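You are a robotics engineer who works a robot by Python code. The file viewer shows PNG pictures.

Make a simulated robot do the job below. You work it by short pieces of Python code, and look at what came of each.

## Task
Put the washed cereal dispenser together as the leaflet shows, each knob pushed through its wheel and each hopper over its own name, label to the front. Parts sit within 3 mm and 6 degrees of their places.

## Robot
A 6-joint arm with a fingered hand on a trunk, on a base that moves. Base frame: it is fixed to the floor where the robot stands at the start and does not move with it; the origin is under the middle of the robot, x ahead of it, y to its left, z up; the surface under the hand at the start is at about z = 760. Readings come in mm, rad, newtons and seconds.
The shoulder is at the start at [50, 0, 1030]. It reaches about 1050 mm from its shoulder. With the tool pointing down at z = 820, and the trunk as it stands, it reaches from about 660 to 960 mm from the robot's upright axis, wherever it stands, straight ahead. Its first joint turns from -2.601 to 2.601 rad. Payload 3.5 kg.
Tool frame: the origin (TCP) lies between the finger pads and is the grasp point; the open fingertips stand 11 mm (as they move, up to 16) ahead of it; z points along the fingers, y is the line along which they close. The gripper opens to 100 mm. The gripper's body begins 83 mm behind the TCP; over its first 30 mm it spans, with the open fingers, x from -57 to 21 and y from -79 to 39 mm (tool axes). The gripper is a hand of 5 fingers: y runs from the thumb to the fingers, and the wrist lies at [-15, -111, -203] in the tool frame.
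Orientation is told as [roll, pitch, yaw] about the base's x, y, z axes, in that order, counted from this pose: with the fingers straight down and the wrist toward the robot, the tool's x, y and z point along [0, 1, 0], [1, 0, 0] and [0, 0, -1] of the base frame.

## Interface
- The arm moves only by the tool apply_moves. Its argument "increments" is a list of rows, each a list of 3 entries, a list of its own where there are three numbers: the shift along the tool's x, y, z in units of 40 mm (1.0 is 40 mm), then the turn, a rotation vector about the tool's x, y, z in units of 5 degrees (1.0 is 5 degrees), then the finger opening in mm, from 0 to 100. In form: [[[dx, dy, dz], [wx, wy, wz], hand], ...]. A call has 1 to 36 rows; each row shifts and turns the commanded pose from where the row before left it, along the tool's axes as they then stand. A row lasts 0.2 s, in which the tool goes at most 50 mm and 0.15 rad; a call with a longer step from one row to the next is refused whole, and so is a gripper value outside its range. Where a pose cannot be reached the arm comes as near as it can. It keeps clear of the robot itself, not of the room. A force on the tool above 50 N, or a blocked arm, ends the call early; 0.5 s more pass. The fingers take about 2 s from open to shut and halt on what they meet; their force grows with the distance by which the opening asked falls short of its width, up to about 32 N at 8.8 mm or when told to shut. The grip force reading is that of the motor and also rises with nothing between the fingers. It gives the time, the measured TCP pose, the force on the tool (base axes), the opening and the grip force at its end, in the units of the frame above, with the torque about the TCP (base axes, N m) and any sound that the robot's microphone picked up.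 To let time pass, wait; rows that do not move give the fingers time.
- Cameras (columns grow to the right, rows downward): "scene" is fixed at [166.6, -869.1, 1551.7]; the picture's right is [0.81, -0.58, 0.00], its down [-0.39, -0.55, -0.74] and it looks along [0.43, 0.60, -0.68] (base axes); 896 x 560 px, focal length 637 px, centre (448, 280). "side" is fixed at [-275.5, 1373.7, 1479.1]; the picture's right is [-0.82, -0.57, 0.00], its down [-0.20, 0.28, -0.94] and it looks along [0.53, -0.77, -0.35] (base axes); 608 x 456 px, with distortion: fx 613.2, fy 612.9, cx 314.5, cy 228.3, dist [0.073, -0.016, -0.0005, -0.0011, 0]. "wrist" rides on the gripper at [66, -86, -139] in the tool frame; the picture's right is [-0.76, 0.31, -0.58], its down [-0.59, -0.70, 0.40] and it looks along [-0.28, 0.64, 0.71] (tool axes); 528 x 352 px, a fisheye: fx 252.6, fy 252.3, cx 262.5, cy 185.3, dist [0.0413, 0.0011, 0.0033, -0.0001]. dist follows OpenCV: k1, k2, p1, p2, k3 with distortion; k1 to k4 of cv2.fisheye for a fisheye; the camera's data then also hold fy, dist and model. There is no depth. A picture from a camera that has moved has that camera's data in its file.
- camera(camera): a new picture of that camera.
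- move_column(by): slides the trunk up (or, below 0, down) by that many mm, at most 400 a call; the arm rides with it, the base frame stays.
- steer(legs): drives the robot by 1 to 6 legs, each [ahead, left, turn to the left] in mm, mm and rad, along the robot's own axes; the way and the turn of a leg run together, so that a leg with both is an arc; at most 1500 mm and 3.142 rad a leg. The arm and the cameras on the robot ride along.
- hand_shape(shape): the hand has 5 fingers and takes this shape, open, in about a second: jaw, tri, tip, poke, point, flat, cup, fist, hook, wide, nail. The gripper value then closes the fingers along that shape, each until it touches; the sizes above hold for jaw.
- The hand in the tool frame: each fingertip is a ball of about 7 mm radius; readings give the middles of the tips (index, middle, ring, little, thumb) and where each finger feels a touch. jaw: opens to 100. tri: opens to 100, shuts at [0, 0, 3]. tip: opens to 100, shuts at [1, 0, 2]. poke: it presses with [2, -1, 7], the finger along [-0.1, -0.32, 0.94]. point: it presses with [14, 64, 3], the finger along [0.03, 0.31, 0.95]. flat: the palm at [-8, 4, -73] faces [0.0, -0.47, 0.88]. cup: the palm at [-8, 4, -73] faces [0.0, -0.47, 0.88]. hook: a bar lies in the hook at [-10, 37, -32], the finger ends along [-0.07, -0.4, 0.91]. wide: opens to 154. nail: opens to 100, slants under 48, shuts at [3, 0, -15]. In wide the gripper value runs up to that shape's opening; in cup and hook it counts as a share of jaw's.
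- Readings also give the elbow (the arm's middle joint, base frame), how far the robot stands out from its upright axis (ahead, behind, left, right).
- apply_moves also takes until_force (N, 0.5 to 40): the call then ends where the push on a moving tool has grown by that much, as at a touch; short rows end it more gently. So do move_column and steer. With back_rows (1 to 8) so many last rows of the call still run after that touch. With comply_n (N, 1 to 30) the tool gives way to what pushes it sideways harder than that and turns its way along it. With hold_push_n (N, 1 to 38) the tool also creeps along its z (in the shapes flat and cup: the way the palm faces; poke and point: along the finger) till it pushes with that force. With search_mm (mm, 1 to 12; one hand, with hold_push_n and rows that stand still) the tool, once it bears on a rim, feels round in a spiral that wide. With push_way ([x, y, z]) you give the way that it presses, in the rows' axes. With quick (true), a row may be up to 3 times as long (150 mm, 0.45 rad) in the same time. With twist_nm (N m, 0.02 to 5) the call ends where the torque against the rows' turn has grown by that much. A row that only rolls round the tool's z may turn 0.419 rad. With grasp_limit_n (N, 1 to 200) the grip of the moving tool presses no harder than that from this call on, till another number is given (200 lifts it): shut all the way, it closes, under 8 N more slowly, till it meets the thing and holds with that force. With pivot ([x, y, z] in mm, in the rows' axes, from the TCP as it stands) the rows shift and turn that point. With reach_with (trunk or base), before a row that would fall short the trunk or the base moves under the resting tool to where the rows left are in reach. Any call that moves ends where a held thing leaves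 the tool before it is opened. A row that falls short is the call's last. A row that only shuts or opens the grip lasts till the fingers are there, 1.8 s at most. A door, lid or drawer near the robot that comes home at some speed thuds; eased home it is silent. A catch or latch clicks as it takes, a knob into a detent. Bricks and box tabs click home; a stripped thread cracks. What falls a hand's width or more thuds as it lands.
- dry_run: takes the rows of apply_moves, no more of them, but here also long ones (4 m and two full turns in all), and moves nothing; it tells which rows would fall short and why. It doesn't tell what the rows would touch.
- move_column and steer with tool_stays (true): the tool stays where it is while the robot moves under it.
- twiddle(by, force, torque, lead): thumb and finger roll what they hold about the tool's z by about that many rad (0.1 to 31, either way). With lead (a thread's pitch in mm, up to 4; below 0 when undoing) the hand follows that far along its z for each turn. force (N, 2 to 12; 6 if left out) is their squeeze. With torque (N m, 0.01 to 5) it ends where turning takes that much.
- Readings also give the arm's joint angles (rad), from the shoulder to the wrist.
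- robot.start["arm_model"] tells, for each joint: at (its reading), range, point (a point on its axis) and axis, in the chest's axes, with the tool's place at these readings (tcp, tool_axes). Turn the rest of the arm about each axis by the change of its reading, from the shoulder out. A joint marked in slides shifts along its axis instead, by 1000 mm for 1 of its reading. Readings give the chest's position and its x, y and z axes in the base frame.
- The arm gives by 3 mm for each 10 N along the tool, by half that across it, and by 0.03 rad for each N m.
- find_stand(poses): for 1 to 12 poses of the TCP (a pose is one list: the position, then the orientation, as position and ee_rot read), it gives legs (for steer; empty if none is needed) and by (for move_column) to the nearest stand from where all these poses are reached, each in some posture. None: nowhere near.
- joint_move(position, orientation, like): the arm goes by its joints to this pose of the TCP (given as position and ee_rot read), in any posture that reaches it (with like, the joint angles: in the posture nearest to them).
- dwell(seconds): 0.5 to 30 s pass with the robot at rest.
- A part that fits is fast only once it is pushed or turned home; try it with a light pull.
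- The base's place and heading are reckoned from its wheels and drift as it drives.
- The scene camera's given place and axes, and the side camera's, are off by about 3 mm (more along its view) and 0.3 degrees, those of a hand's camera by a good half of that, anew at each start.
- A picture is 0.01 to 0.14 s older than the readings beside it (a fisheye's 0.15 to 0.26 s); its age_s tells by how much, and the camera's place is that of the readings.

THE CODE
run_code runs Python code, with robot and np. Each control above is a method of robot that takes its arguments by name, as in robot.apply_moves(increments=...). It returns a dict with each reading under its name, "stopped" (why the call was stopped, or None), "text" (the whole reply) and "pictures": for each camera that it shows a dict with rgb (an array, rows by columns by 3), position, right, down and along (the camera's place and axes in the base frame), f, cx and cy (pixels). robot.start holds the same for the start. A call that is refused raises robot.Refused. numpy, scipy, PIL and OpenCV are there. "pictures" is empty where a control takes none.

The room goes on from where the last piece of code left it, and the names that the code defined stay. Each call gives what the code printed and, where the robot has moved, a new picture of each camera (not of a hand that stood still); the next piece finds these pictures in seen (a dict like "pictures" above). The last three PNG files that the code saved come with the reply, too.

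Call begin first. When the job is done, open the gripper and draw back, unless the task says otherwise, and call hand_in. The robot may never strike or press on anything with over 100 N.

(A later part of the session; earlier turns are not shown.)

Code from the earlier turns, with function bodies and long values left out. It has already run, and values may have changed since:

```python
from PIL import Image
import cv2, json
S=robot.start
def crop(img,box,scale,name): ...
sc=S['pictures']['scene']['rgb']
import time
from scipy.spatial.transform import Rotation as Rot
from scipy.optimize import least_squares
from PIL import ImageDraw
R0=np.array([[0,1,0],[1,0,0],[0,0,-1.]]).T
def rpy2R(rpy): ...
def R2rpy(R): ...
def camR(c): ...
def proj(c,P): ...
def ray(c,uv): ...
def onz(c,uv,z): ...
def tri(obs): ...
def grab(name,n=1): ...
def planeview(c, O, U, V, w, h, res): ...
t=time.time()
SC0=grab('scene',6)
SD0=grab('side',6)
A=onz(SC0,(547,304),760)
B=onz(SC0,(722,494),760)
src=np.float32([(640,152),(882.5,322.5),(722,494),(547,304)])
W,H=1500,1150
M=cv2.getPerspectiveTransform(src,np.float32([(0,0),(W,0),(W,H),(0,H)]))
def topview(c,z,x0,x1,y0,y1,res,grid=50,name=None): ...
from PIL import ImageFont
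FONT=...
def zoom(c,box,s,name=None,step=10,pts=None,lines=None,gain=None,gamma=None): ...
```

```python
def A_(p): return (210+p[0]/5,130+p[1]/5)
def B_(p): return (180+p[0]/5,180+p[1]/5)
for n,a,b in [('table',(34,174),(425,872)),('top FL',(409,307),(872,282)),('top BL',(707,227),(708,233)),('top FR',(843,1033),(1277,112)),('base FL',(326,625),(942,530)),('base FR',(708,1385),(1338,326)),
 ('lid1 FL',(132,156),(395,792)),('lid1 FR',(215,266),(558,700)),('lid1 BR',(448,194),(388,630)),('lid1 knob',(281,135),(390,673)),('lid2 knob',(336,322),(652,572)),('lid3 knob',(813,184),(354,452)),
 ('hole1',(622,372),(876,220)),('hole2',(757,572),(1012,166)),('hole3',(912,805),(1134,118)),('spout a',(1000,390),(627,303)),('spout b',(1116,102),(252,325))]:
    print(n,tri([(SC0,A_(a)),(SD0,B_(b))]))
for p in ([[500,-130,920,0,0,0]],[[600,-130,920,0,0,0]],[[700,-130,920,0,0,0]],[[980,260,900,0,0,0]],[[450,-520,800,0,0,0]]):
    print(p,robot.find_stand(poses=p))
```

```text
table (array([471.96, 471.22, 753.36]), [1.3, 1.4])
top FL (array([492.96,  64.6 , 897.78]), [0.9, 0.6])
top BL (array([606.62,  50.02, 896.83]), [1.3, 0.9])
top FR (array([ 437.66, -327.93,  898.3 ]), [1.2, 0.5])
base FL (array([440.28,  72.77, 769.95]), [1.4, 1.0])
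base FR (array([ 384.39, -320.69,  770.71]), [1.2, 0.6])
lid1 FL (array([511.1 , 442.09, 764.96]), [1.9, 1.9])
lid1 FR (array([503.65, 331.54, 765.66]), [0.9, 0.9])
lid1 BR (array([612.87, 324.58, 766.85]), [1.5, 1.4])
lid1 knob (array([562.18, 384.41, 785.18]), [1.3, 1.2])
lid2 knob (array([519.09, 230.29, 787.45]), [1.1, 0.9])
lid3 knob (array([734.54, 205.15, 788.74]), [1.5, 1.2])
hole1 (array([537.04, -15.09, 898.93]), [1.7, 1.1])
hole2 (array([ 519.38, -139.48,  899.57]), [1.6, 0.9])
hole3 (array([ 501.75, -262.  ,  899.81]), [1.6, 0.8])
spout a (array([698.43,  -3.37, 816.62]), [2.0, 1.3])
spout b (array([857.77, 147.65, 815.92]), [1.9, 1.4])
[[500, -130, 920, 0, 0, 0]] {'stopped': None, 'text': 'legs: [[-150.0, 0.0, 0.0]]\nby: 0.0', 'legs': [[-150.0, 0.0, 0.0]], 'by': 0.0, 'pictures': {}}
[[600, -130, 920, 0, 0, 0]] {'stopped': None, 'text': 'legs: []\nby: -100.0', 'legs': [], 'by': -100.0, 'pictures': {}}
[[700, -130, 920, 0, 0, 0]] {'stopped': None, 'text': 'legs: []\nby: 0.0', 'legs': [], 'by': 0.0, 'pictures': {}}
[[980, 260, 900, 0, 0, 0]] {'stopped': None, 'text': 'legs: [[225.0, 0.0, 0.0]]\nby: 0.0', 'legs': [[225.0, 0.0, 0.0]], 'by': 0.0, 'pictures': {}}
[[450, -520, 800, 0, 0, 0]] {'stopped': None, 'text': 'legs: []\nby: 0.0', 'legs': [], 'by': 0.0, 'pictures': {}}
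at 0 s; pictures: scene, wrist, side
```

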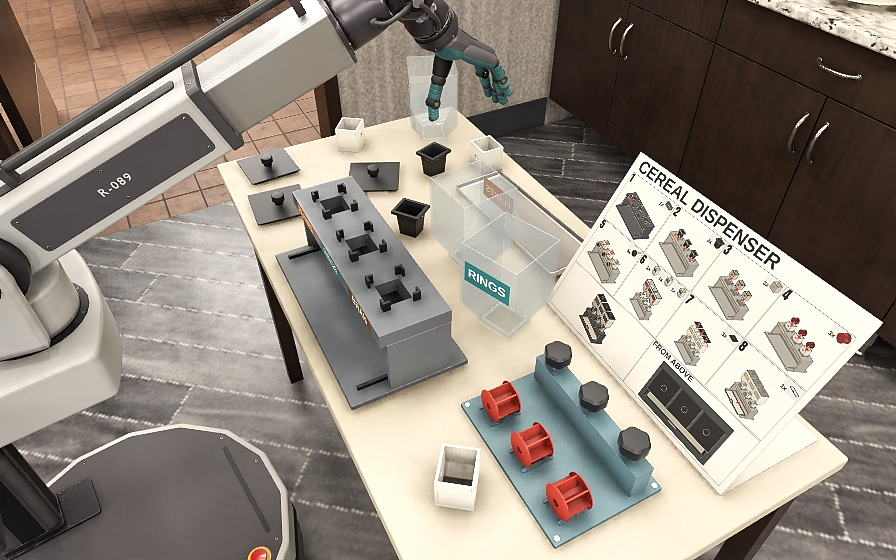

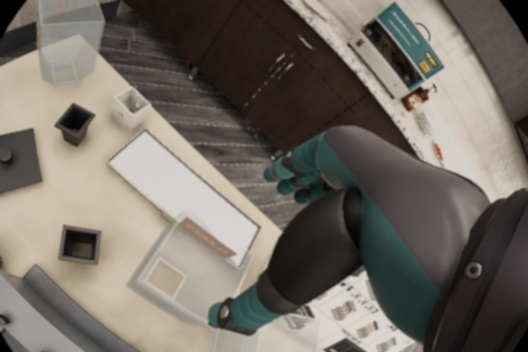

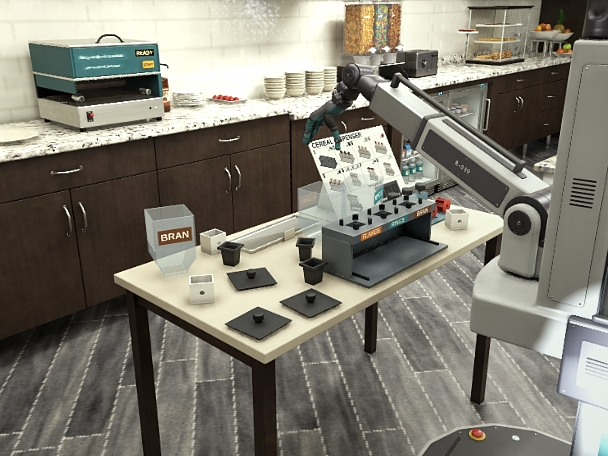

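```python
AM=S['arm_model']
def fk_chest(q):
    T=np.eye(4)
    for i in range(7):
        a=np.array(AM['axis'][i],float); p=np.array(AM['point'][i],float); d=q[i]-AM['at'][i]
        if np.linalg.norm(a)<.5: continue
        a/=np.linalg.norm(a); M=np.eye(4)
        if AM['slides'][i]: M[:3,3]=a*d*1000
        else:
            r=Rot.from_rotvec(a*d).as_matrix(); M[:3,:3]=r; M[:3,3]=p-r@p
        T=T@M
    E=np.eye(4); E[:3,:3]=np.array(AM['tool_axes']).T; E[:3,3]=AM['tcp']
    return T@E
LO=np.array([r[0] for r in AM['range']]); HI=np.array([r[1] for r in AM['range']])
WR=np.array([-15,-111,-203.])
def ik(P,R,chest,head=0,q0=None):
    Rc=Rot.from_euler('z',head).as_matrix()
    p=Rc.T@(np.array(P)-chest); r=Rc.T@R
    q0=np.array(ST['joint angles'] if q0 is None else q0,float); idx=[0,1,3,4,5,6]
    def f(x):
        q=np.zeros(7); q[idx]=x; T=fk_chest(q)
        return np.r_[T[:3,3]-p,300*Rot.from_matrix(T[:3,:3].T@r).as_rotvec()]
    s=least_squares(f,q0[idx]); q=np.zeros(7); q[idx]=s.x
    return q,bool(np.all(q>=LO-1e-6) and np.all(q<=HI+1e-6) and s.cost<1)
ST=dict(S); GRIP=100.
def upd(r):
    global ST,LAST
    LAST=r
    if 'position' in r: ST=r
    return r
def pose(): return np.array(ST['position'],float),rpy2R(ST['ee_rot'])
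def info(r=None):
    r=r or ST
    print('stop',r.get('stopped'),'| p',r['position'],'rpy',np.degrees(r['ee_rot']).round(1),'| F',r['wrist_force'],'T',r['wrist_torque'],'| open',r['opening'],'gf',r['gripper_force'],'| q',r['joint angles'],'| t',r['time'])
    for l in r['text'].split('\n'):
        if any(w in l.lower() for w in('sound','touch','short','heard','thud','click','left the')): print('   ',l)
def mkrows(P0,R0_,wps,g,step=35,rstep=0.10):
    rows=[]; P=np.array(P0,float); R=R0_.copy()
    for P1,R1 in wps:
        P1=np.array(P1,float); rv=Rot.from_matrix(R.T@R1).as_rotvec()
        n=max(1,int(np.ceil(max(np.linalg.norm(P1-P)/step,np.linalg.norm(rv)/rstep))))
        dP=(P1-P)/n; dR=Rot.from_rotvec(rv/n).as_matrix()
        for i in range(n):
            rows.append([(R.T@dP/40).tolist(),(np.degrees(rv/n)/5).tolist(),float(g)]); R=R@dR; P=P+dP
    return rows
def RPY(r=0,p=0,y=0): return rpy2R(np.radians([r,p,y]))
def dry(P1,R1):
    P,R=pose(); return robot.dry_run(increments=mkrows(P,R,[(P1,R1)],GRIP,200,0.5))['text']
print(ik([731.5,-126.7,1080],RPY(),np.array(S['chest position'])))
print(dry([720,100,1080],RPY()))
print(dry([650,-140,1080],RPY()))
print(dry([580,-140,1080],RPY()))
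print(S['text'])
```

```text
(array([ 0.24,  1.98,  0.  ,  0.16,  0.15, -1.35, -0.23]), True)
every row is in reach
fingertips at the last pose, as now bent (base frame): [[776.0, 106.0, 1081.0], [778.0, 89.0, 1077.0], [778.0, 72.0, 1081.0], [774.0, 57.0, 1102.0], [663.0, 100.0, 1078.0]]
every row is in reach
fingertips at the last pose, as now bent (base frame): [[705.0, -134.0, 1081.0], [707.0, -151.0, 1077.0], [707.0, -168.0, 1081.0], [703.0, -183.0, 1102.0], [592.0, -140.0, 1078.0]]
every row is in reach
fingertips at the last pose, as now bent (base frame): [[635.0, -134.0, 1081.0], [637.0, -151.0, 1077.0], [637.0, -168.0, 1081.0], [633.0, -183.0, 1102.0], [522.0, -140.0, 1078.0]]
time: 0.0
position: [731.5, -126.7, 1080.0]
ee_rot: [-0.001, 0.0, 0.001]
wrist_force: [-0.5, 0.3, -0.3]
wrist_torque: [-0.02, 0.02, 0.01]
opening: 100.0
gripper_force: 0.1
shape: jaw
fingertips: [[6.6, 54.7, 0.0], [-11.3, 56.9, 4.8], [-28.5, 56.7, 0.0], [-44.2, 53.1, -21.4], [0.2, -58.3, 3.1]]
joint angles: [0.244, 1.979, 0.0, 0.161, 0.15, -1.349, -0.229]
elbow: [531.4, -120.0, 1242.7]
trunk travel left (down, up): [-525.0, 185.0]
robot x, y, heading: [2.8, -2.9, -0.0]
stands out: [802.0, 310.0, 310.0, 310.0]
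chest position: [-0.5, 1.3, 1031.1]
chest axes: [[1.0, 0.0, 0.0006], [0.0, 1.0, -0.0003], [-0.0006, 0.0003, 1.0]]
at 0 s; pictures: scene, wrist, side
```

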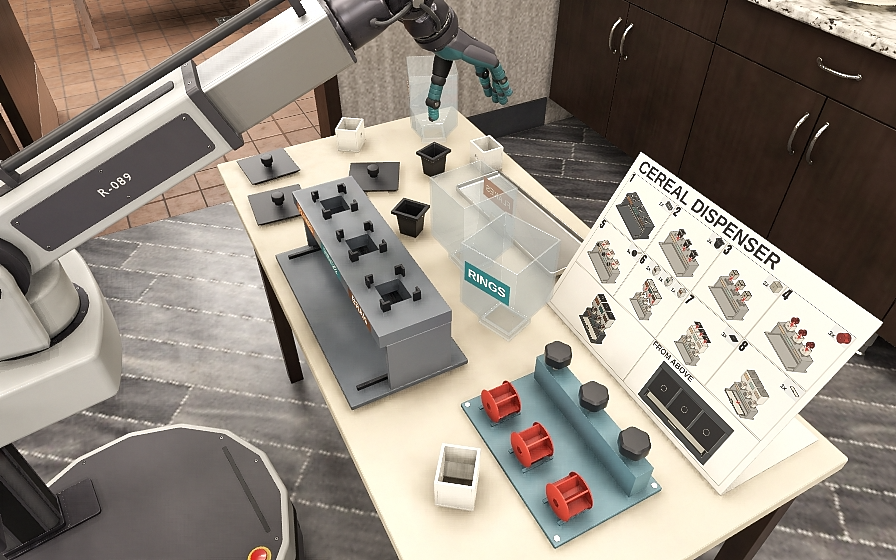

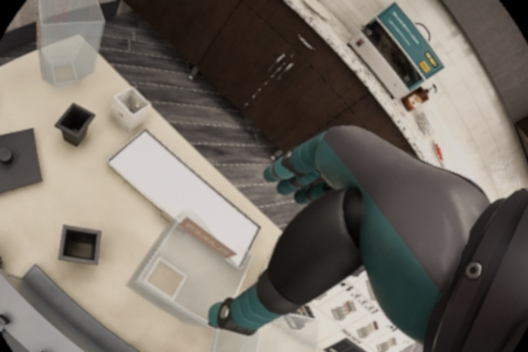

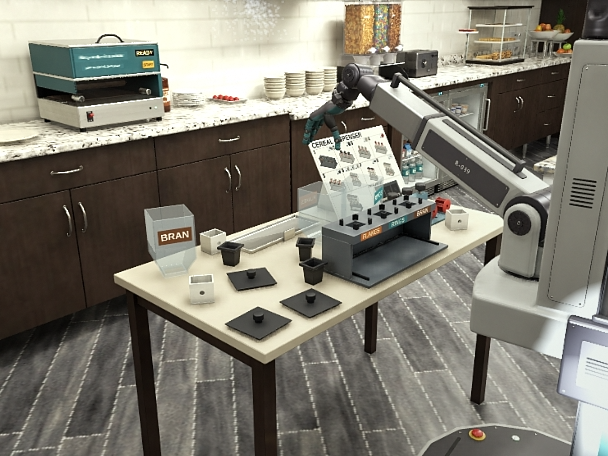

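```python
def am(rows,**kw):
    r=None
    for i in range(0,len(rows),36):
        r=upd(robot.apply_moves(increments=rows[i:i+36],**kw))
        if r['stopped']: break
    return r
def chest():
    return np.array(ST['chest position']), float(np.arctan2(ST['chest axes'][0][1],ST['chest axes'][0][0]))
def pathok(wps,n=6):
    P,R=pose(); c,h=chest(); q=None
    for P1,R1 in wps:
        rv=Rot.from_matrix(R.T@R1).as_rotvec()
        for s in np.linspace(0,1,n+1)[1:]:
            q,ok=ik(P+(np.array(P1)-P)*s,R@Rot.from_rotvec(rv*s).as_matrix(),c,h,q)
            if not ok: return False,q
        P,R=np.array(P1,float),R1
    return True,q
def go(P1,R1=None,g=None,step=35,rstep=0.10,check=True,quiet=False,via=(),**kw):
    global GRIP
    P,R=pose()
    if R1 is None: R1=R
    if g is not None: GRIP=g
    wps=list(via)+[(P1,R1)]
    if check:
        ok,q=pathok(wps)
        if not ok: raise Exception(f'IK path not ok {q}')
    r=am(mkrows(P,R,wps,GRIP,step,rstep),**kw)
    if not quiet or r['stopped']:
        info(r); P,R=pose(); print('    err',P-P1,np.degrees(Rot.from_matrix(R@R1.T).as_rotvec()))
    return r
def col(by,**kw):
    r=upd(robot.move_column(by=by,**kw)); info(r); print('   chest',r['chest position']); return r
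VW={}
def snap(key,cam='wrist',n=1):
    c=grab(cam,n); c['tcp']=pose(); c['cam']=cam; VW[key]=c; return c
S['pictures']['wrist']['tcp']=pose(); VW['w0']=S['pictures']['wrist']
col(120)
go([640,0,1090],RPY()); snap('w1')
go([640,-200,1060],RPY()); snap('w2')
print(LAST['text'])
zoom(VW['w1'],(0,0,528,352),2.5,'a.png',step=50);zoom(VW['w2'],(0,0,528,352),2.5,'b.png',step=50)
```

```text
stop None | p [730.9, -126.3, 1200.3] rpy [-0.1 -0.1  0.1] | F [-0.1, 0.4, 0.2] T [-0.01, -0.02, 0.0] | open 100.0 gf 0.0 | q [0.244, 1.979, 0.0, 0.161, 0.15, -1.349, -0.23] | t 2.1
   chest [-2.1, 0.5, 1148.9]
stop None | p [639.4, 0.4, 1092.2] rpy [-0.2 -0.1  0.1] | F [0.3, 0.2, -0.6] T [-0.01, 0.01, -0.01] | open 100.0 gf 0.2 | q [0.033, 1.864, 0.0, 0.021, 0.021, -1.218, -0.033] | t 4.3
    err [-0.6  0.4  2.2] [-0.17 -0.11  0.06]
stop None | p [641.3, -198.0, 1058.2] rpy [-0.1 -0.1  0.1] | F [-0.6, 0.0, 0.7] T [0.0, -0.01, 0.0] | open 100.0 gf 0.1 | q [0.419, 1.778, 0.0, 0.058, 0.269, -1.189, -0.445] | t 6.1
    err [ 1.3  2.  -1.8] [-0.06 -0.11  0.06]
time: 6.1
position: [641.3, -198.0, 1058.2]
ee_rot: [-0.001, -0.002, 0.001]
wrist_force: [-0.6, 0.0, 0.7]
wrist_torque: [0.0, -0.01, 0.0]
opening: 100.0
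gripper_force: 0.1
shape: jaw
fingertips: [[6.6, 54.7, 0.0], [-11.3, 56.9, 4.8], [-28.5, 56.7, 0.0], [-44.2, 53.1, -21.4], [0.2, -58.3, 3.1]]
joint angles: [0.419, 1.778, 0.0, 0.058, 0.269, -1.189, -0.445]
elbow: [441.4, -177.0, 1239.5]
joints allow a turn about the tool's z of: [2.094, -0.698]
trunk travel left (down, up): [-645.0, 65.0]
robot x, y, heading: [2.8, -2.9, -0.0]
stands out: [712.0, 310.0, 310.0, 310.0]
chest position: [-2.4, 0.4, 1149.0]
chest axes: [[1.0, 0.0, 0.0008], [0.0, 1.0, -0.0003], [-0.0008, 0.0003, 1.0]]
at 6 s; pictures: scene, wrist, side, a.png, b.png
```

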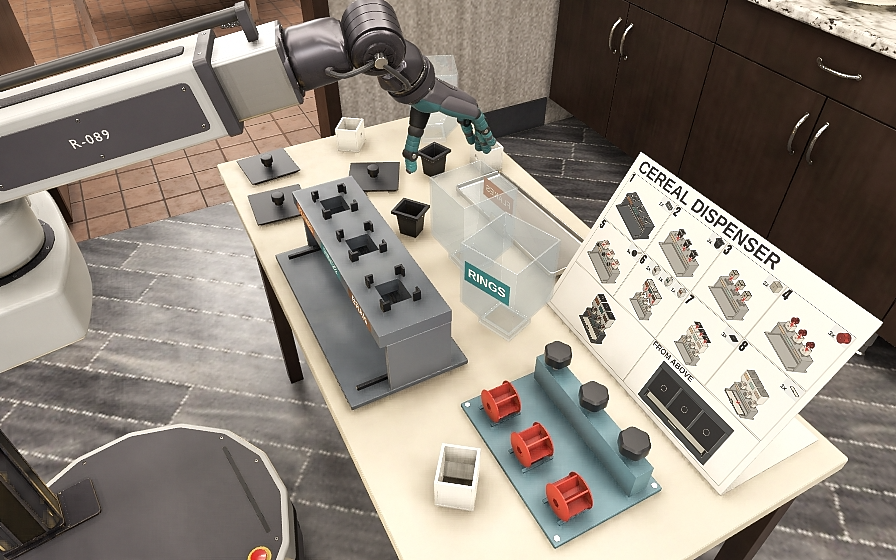

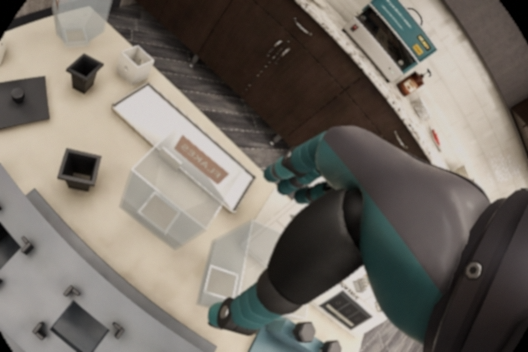

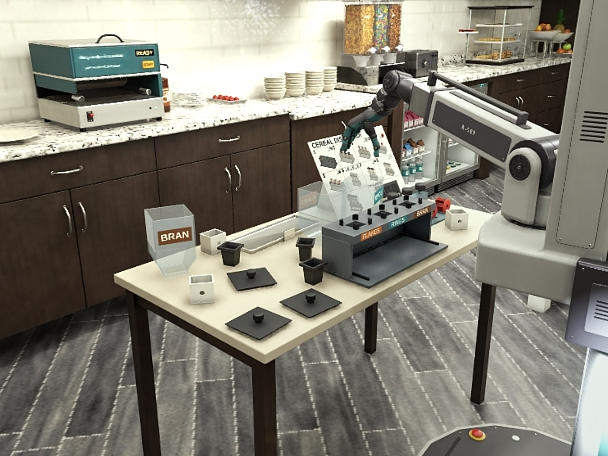

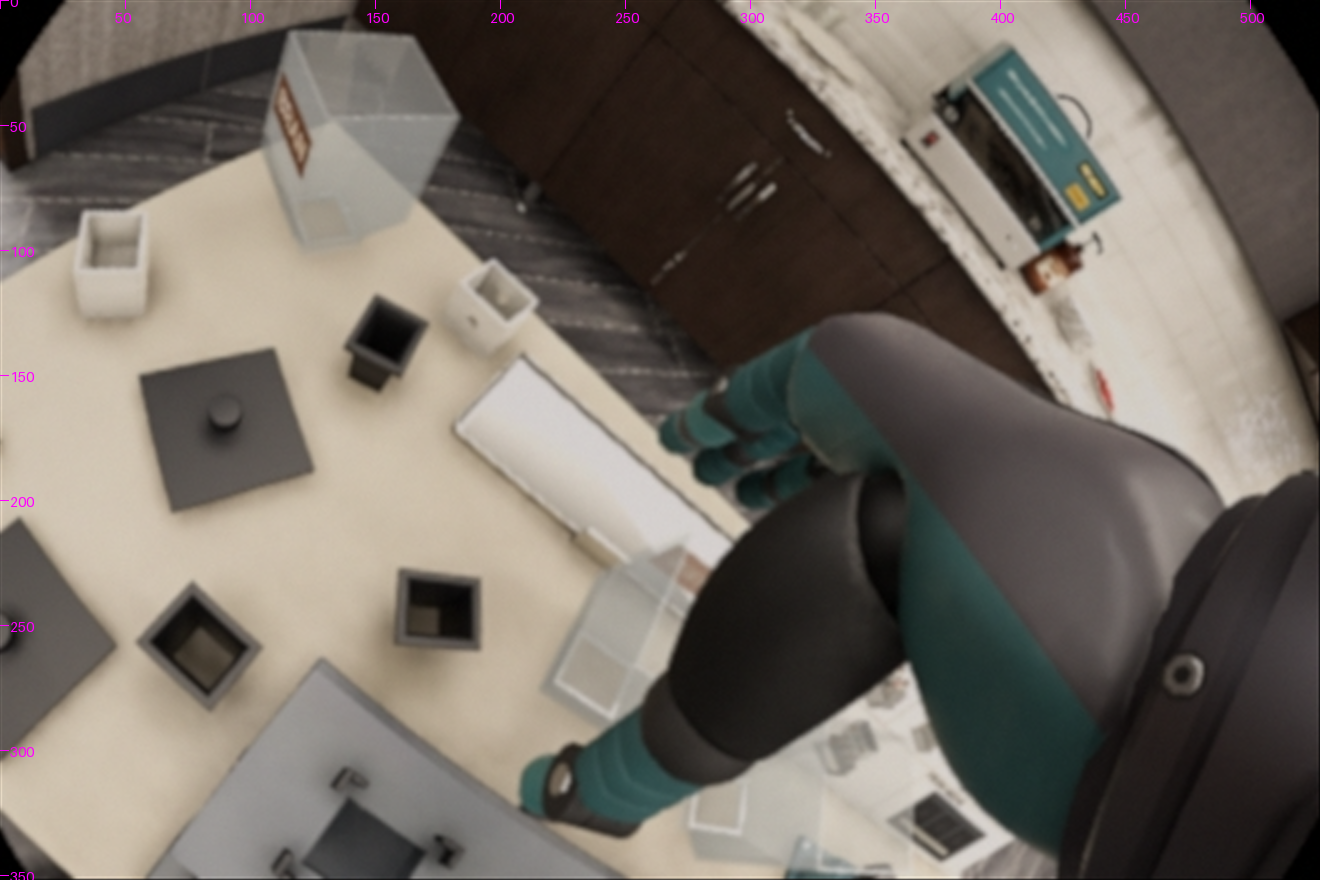

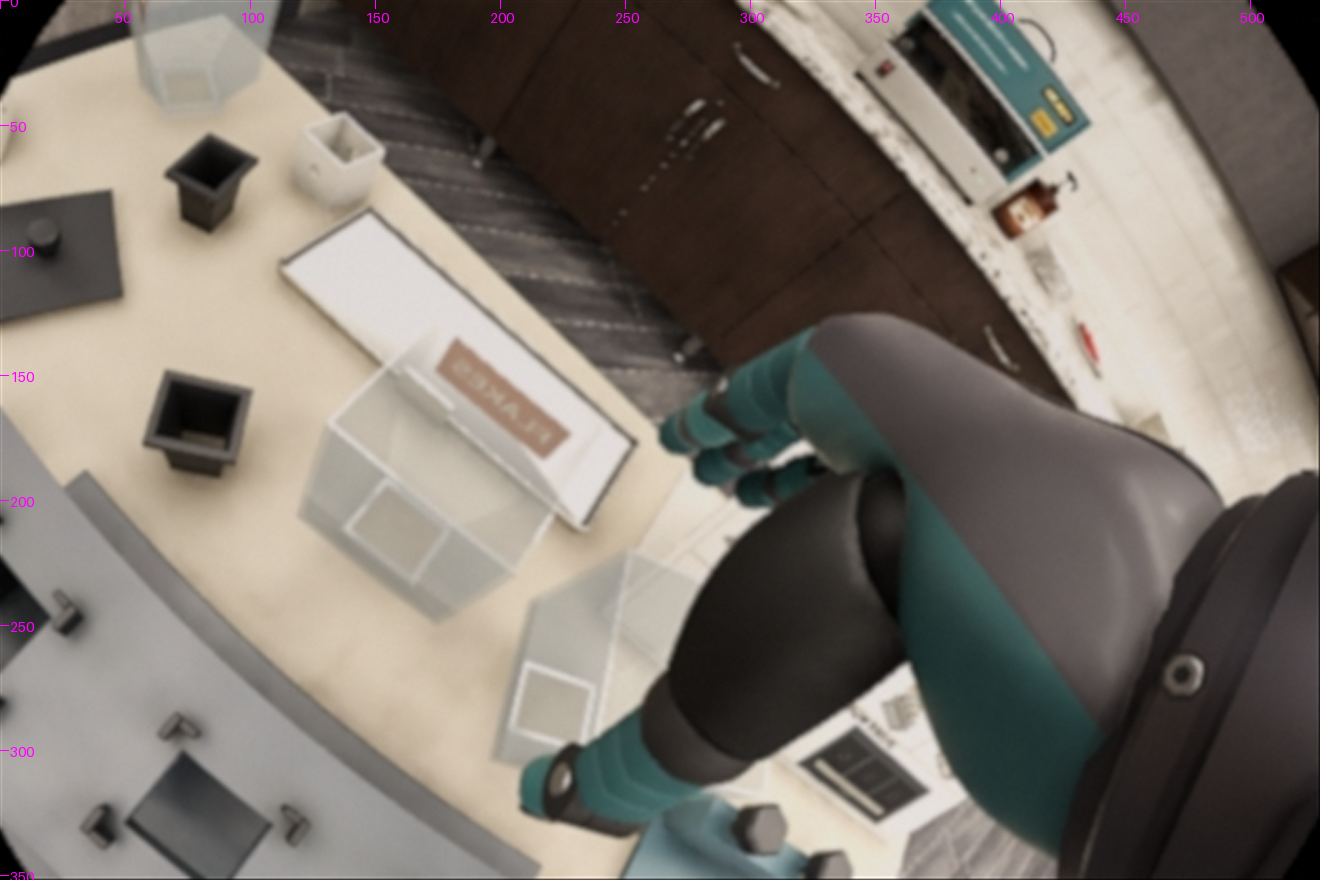

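```python
c=VW['w0']; P,R=np.array(S['position']),rpy2R(S['ee_rot'])
CAM_P=np.mean([VW[k]['tcp'][1].T@(VW[k]['position']-VW[k]['tcp'][0]) for k in('w0','w1','w2')],0)
CAM_R=camR(VW['w1'])@VW['w1']['tcp'][1]
for k in('w0','w1','w2'): print(VW[k]['tcp'][1].T@(VW[k]['position']-VW[k]['tcp'][0]), np.degrees(Rot.from_matrix(camR(VW[k])@VW[k]['tcp'][1]@CAM_R.T).as_rotvec()))
def wcam(P,R):
    c=dict(VW['w1']); M=CAM_R@R.T; c['position']=np.array(P)+R@CAM_P; c['right'],c['down'],c['along']=M; return c
def lookpose(T,R,d,uv=(140,180)):
    c=wcam(np.zeros(3),R); return np.array(T,float)-ray(c,uv)*d-c['position']
for key,T,R,d in [('w3',[520,-140,900],RPY(0,35,0),300),('w4',[510,-230,900],RPY(0,35,-35),260),('w5',[530,-60,900],RPY(0,35,35),280)]:
    P=lookpose(T,R,d); print(key,P,ik(P,R,*chest()))
```

```text
[  66.25  -86.63 -139.97] [-0.19 -0.04  0.12]
[  64.57  -85.86 -139.27] [0. 0. 0.]
[  64.75  -86.06 -139.44] [-0.1   0.06  0.16]
w3 [ 555.6  -238.33 1030.99] (array([ 0.44,  1.76,  0.  ,  0.12,  0.02, -1.73, -0.44]), True)
w4 [ 480.38 -323.9   991.69] (array([ 0.67,  1.7 ,  0.  ,  0.09,  0.  , -1.66, -0.06]), True)
w5 [ 611.84 -120.04 1011.34] (array([ 0.2 ,  1.72,  0.  ,  0.13,  0.03, -1.7 , -0.8 ]), True)
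at 6 s; pictures: none, as the robot has not moved
```

```python
for key,T,R,d in [('w3',[520,-140,900],RPY(0,35,0),310),('w4',[510,-230,900],RPY(0,35,-35),290),('w5',[530,-60,900],RPY(0,35,35),300)]:
    P=lookpose(T,R,d); go(P,R); snap(key)
def sheet(ims,name,cols=None):
    cols=cols or len(ims); w=max(i.width for i in ims); h=max(i.height for i in ims)
    I=Image.new('RGB',(w*cols,h*(-(-len(ims)//cols))))
    for k,i in enumerate(ims): I.paste(i,((k%cols)*w,(k//cols)*h))
    I.save(name)
zoom(VW['w3'],(0,0,330,352),3.5,'a.png',step=50)
sheet([zoom(VW[k],(0,0,330,352),2.2,step=50) for k in('w4','w5')],'b.png')
```

```text
stop None | p [555.4, -240.7, 1041.2] rpy [ 0.6 35.2  0. ] | F [0.5, -1.0, 1.2] T [-0.03, -0.04, 0.01] | open 100.0 gf 0.1 | q [0.45, 1.772, 0.0, 0.126, 0.021, -1.749, -0.44] | t 8.0
    err [-1.7  -1.27  0.39] [ 0.52  0.24 -0.36]
stop None | p [483.1, -330.5, 1021.6] rpy [ -0.5  35.  -35.4] | F [0.2, -0.5, 0.1] T [-0.02, 0.02, 0.0] | open 100.0 gf 0.0 | q [0.672, 1.747, 0.0, 0.099, -0.005, -1.712, -0.061] | t 10.6
    err [ 0.93 -1.3   0.43] [-0.3   0.22 -0.15]
stop None | p [613.7, -120.2, 1031.7] rpy [ 0.  34.6 35.2] | F [-0.6, 0.7, 0.3] T [0.02, -0.01, 0.01] | open 100.0 gf 0.0 | q [0.197, 1.752, 0.0, 0.136, 0.031, -1.724, -0.808] | t 14.2
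    err [-1.86 -0.08  0.71] [ 0.23 -0.32  0.24]
at 14 s; pictures: scene, wrist, side, a.png, b.png
```

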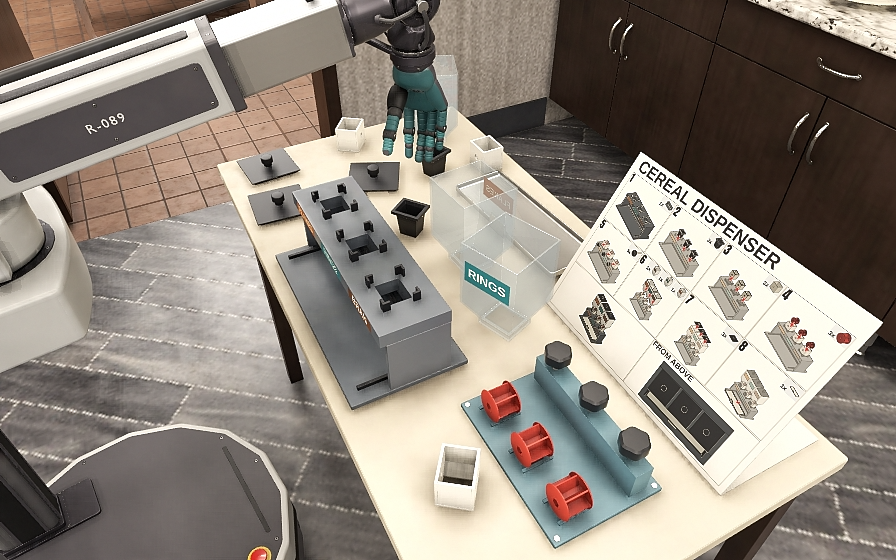

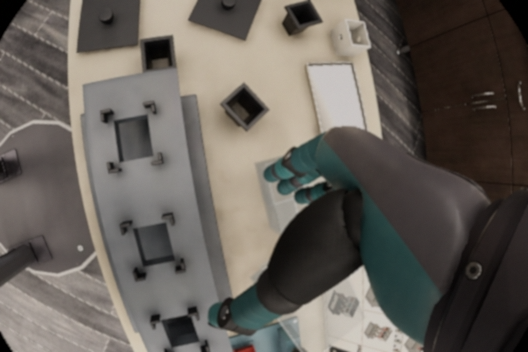

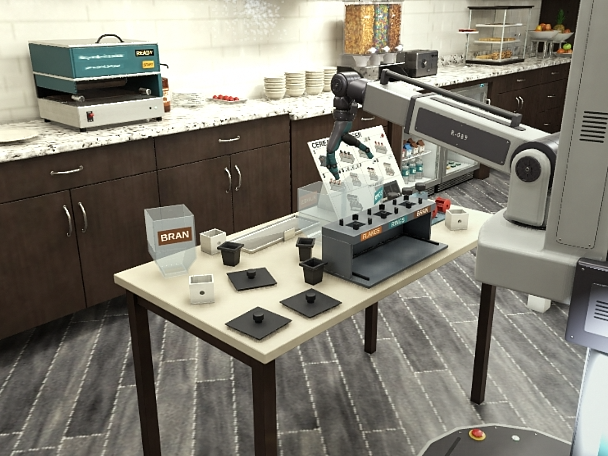

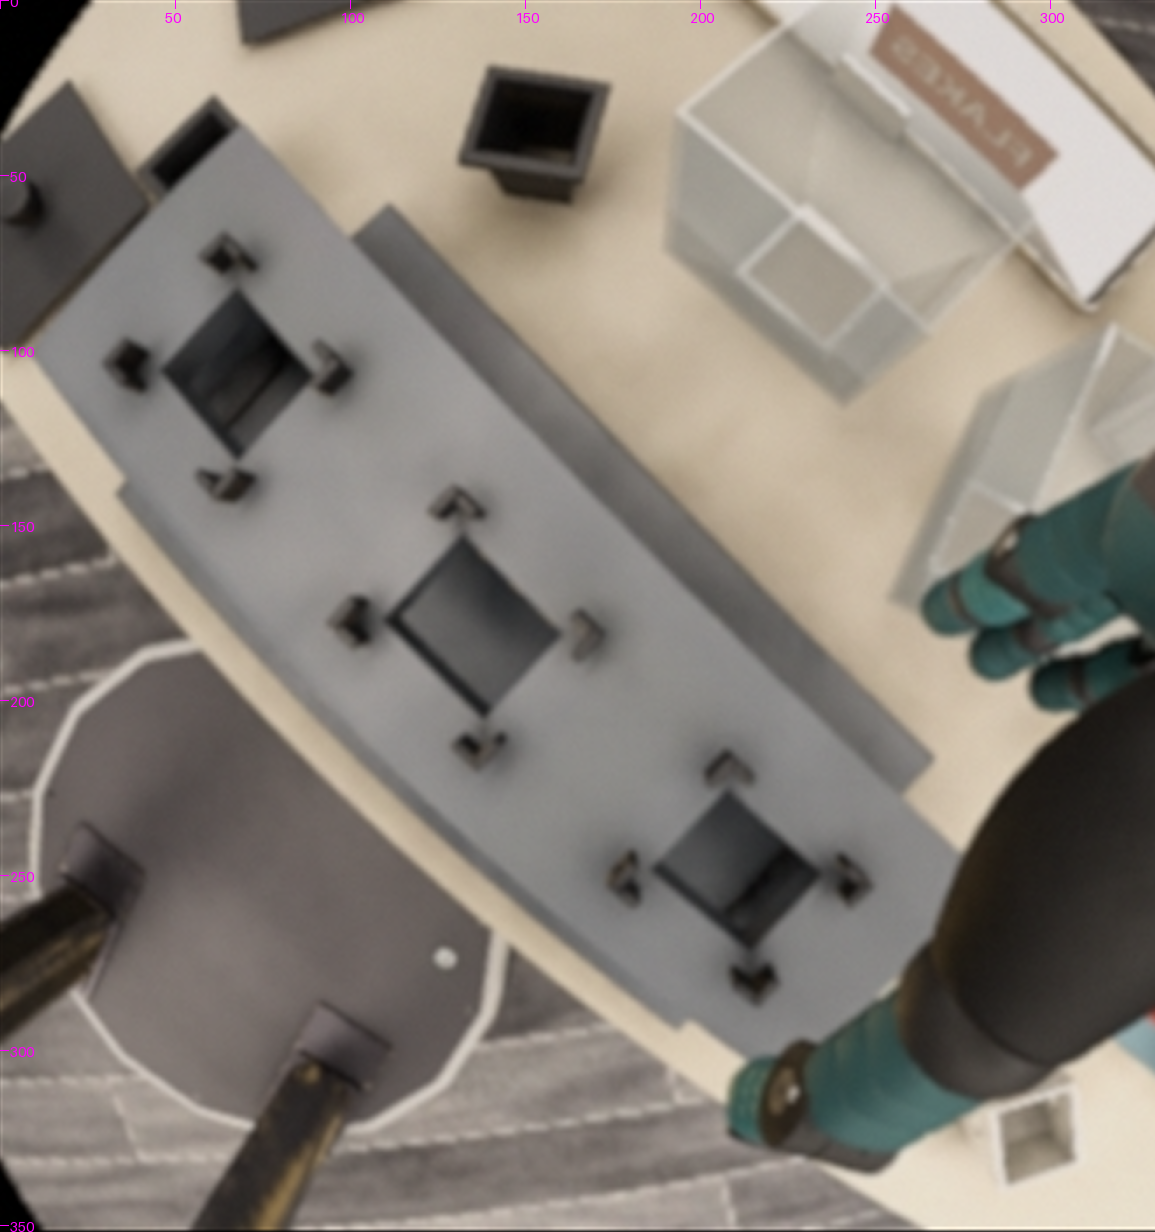

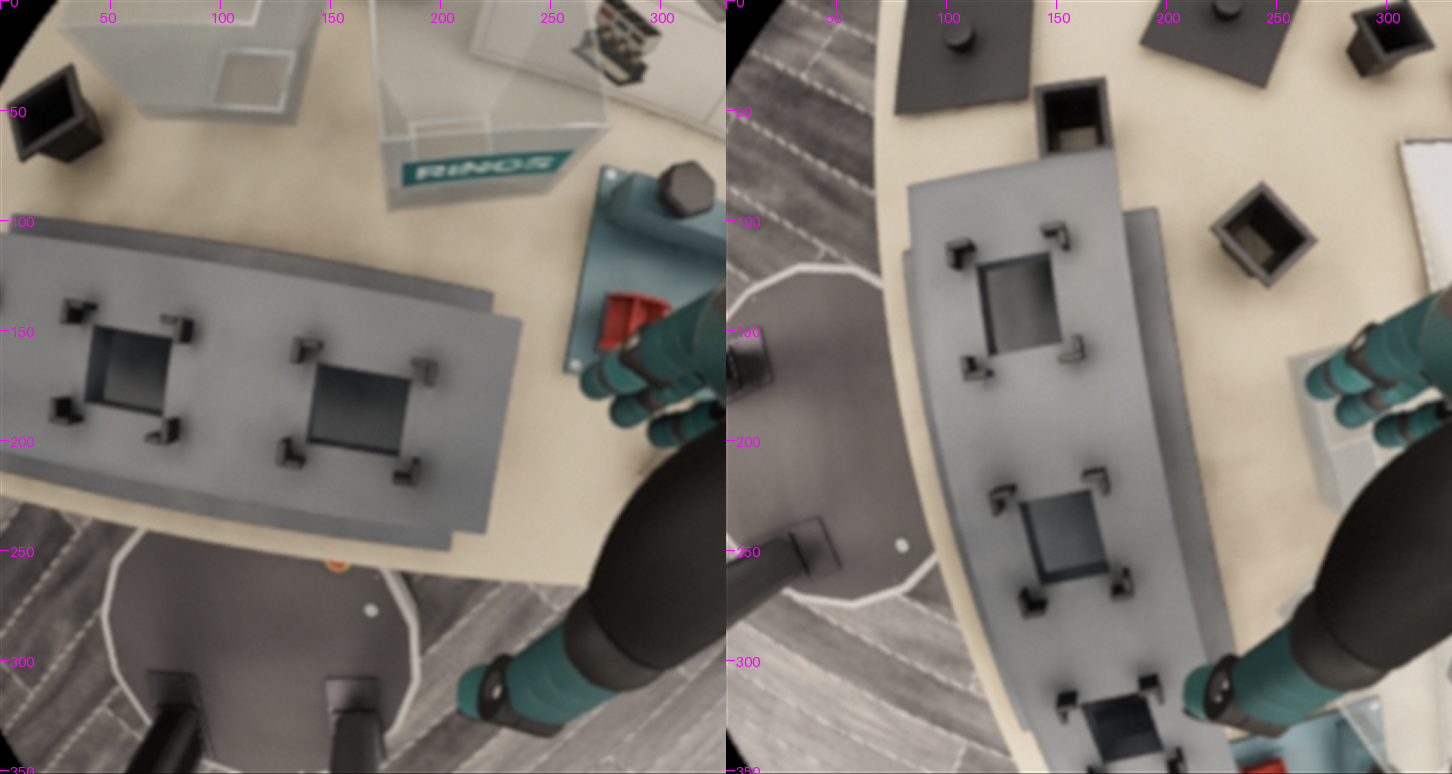

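```python
go([560,-350,1060],RPY(0,25,-20),quiet=True)
for key,T,R,d in [('w6',[570,-500,790],RPY(0,25,-20),300),('w7',[560,-470,790],RPY(0,-10,-15),250)]:
    P=lookpose(T,R,d); print(P,ik(P,R,*chest()))
for key,T,R,d in [('w6',[570,-500,790],RPY(0,25,-20),300)]:
    P=lookpose(T,R,d); go(P,R); snap(key,n=2)
zoom(VW['w6'],(0,0,330,352),3.5,'a.png',step=50)
```

```text
[ 547.94 -596.61  925.18] (array([ 0.9 ,  1.58,  0.  ,  0.29,  0.11, -1.4 , -0.56]), True)
[ 499.25 -549.8   867.75] (array([ 1.04,  1.41,  0.  ,  0.14,  0.72, -0.9 , -1.09]), True)
stop None | p [545.7, -599.1, 923.0] rpy [  0.3  25.2 -19.9] | F [0.7, -0.2, -0.5] T [0.02, -0.02, 0.03] | open 100.0 gf 0.0 | q [0.906, 1.578, 0.0, 0.293, 0.113, -1.403, -0.562] | t 19.7
    err [-2.24 -2.49 -2.18] [ 0.34  0.04 -0.08]
at 20 s; pictures: scene, wrist, side, a.png
```

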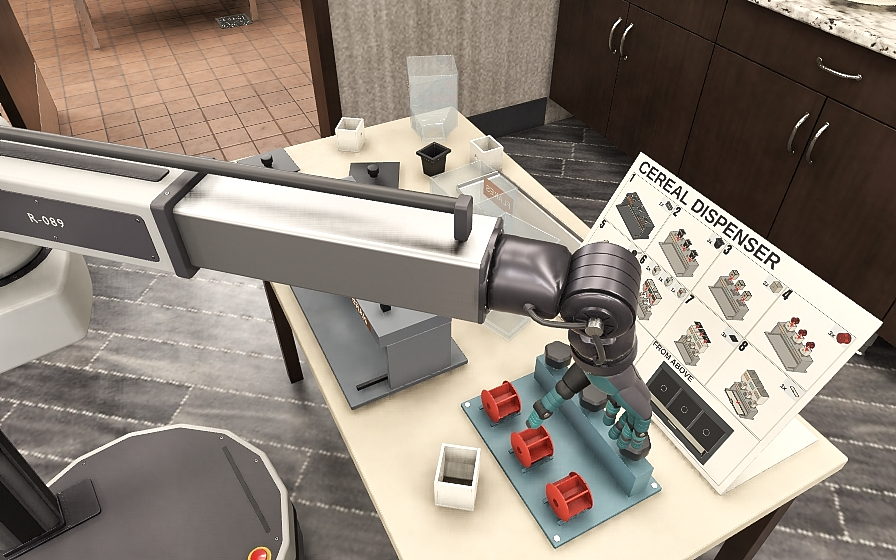

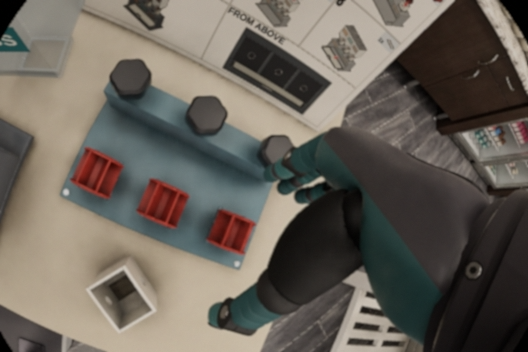

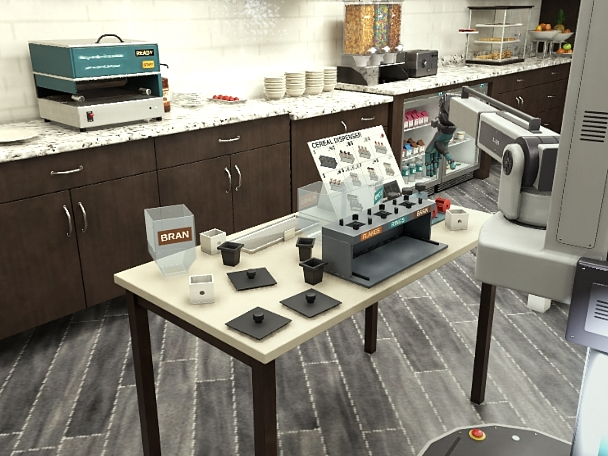

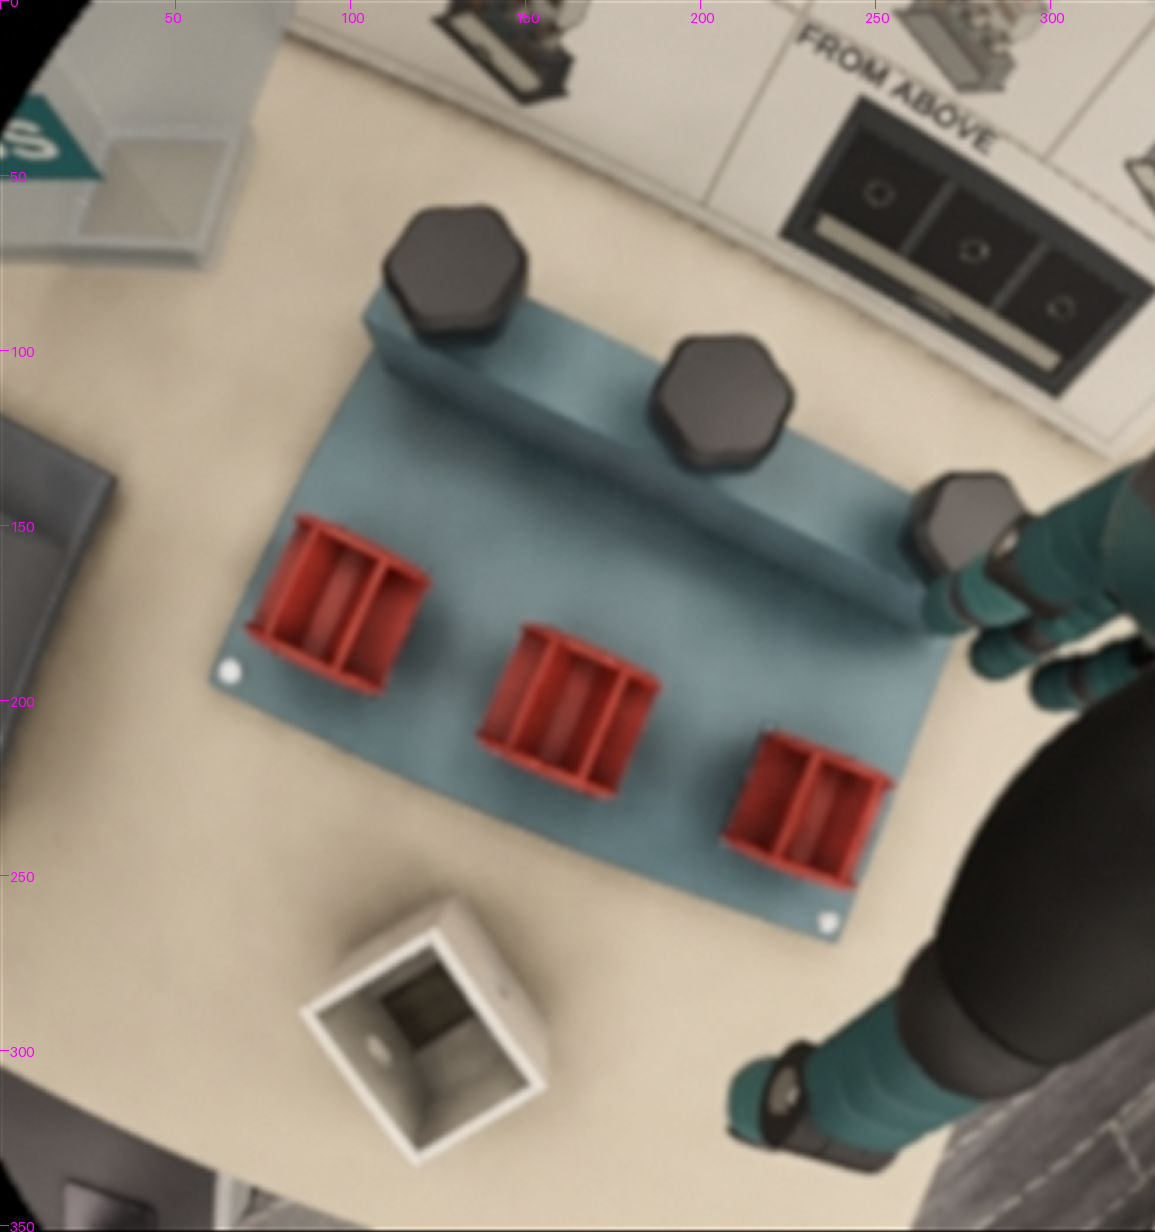

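```python
zoom(SC0,(425,330,675,555),5.5,'a.png',step=20)
go([470,-580,930],RPY(0,10,-15),quiet=True)
P=lookpose([455,-505,810],RPY(0,30,-30),230,uv=(170,200)); print(P,ik(P,RPY(0,30,-30),*chest()))
go(P,RPY(0,30,-30)); snap('w7',n=2)
zoom(VW['w7'],(0,0,330,352),3.5,'b.png',step=50)
```

```text
[ 441.49 -565.02  875.56] (array([ 0.98,  1.51,  0.  ,  0.22,  0.05, -1.4 , -0.46]), True)
stop None | p [441.6, -565.6, 874.2] rpy [  0.   30.3 -30. ] | F [0.8, 1.1, -1.0] T [0.03, 0.03, -0.01] | open 100.1 gf 0.1 | q [0.977, 1.508, 0.0, 0.222, 0.051, -1.401, -0.461] | t 22.2
    err [ 0.11 -0.58 -1.36] [0.15 0.27 0.03]
at 22 s; pictures: scene, wrist, side, a.png, b.png
```

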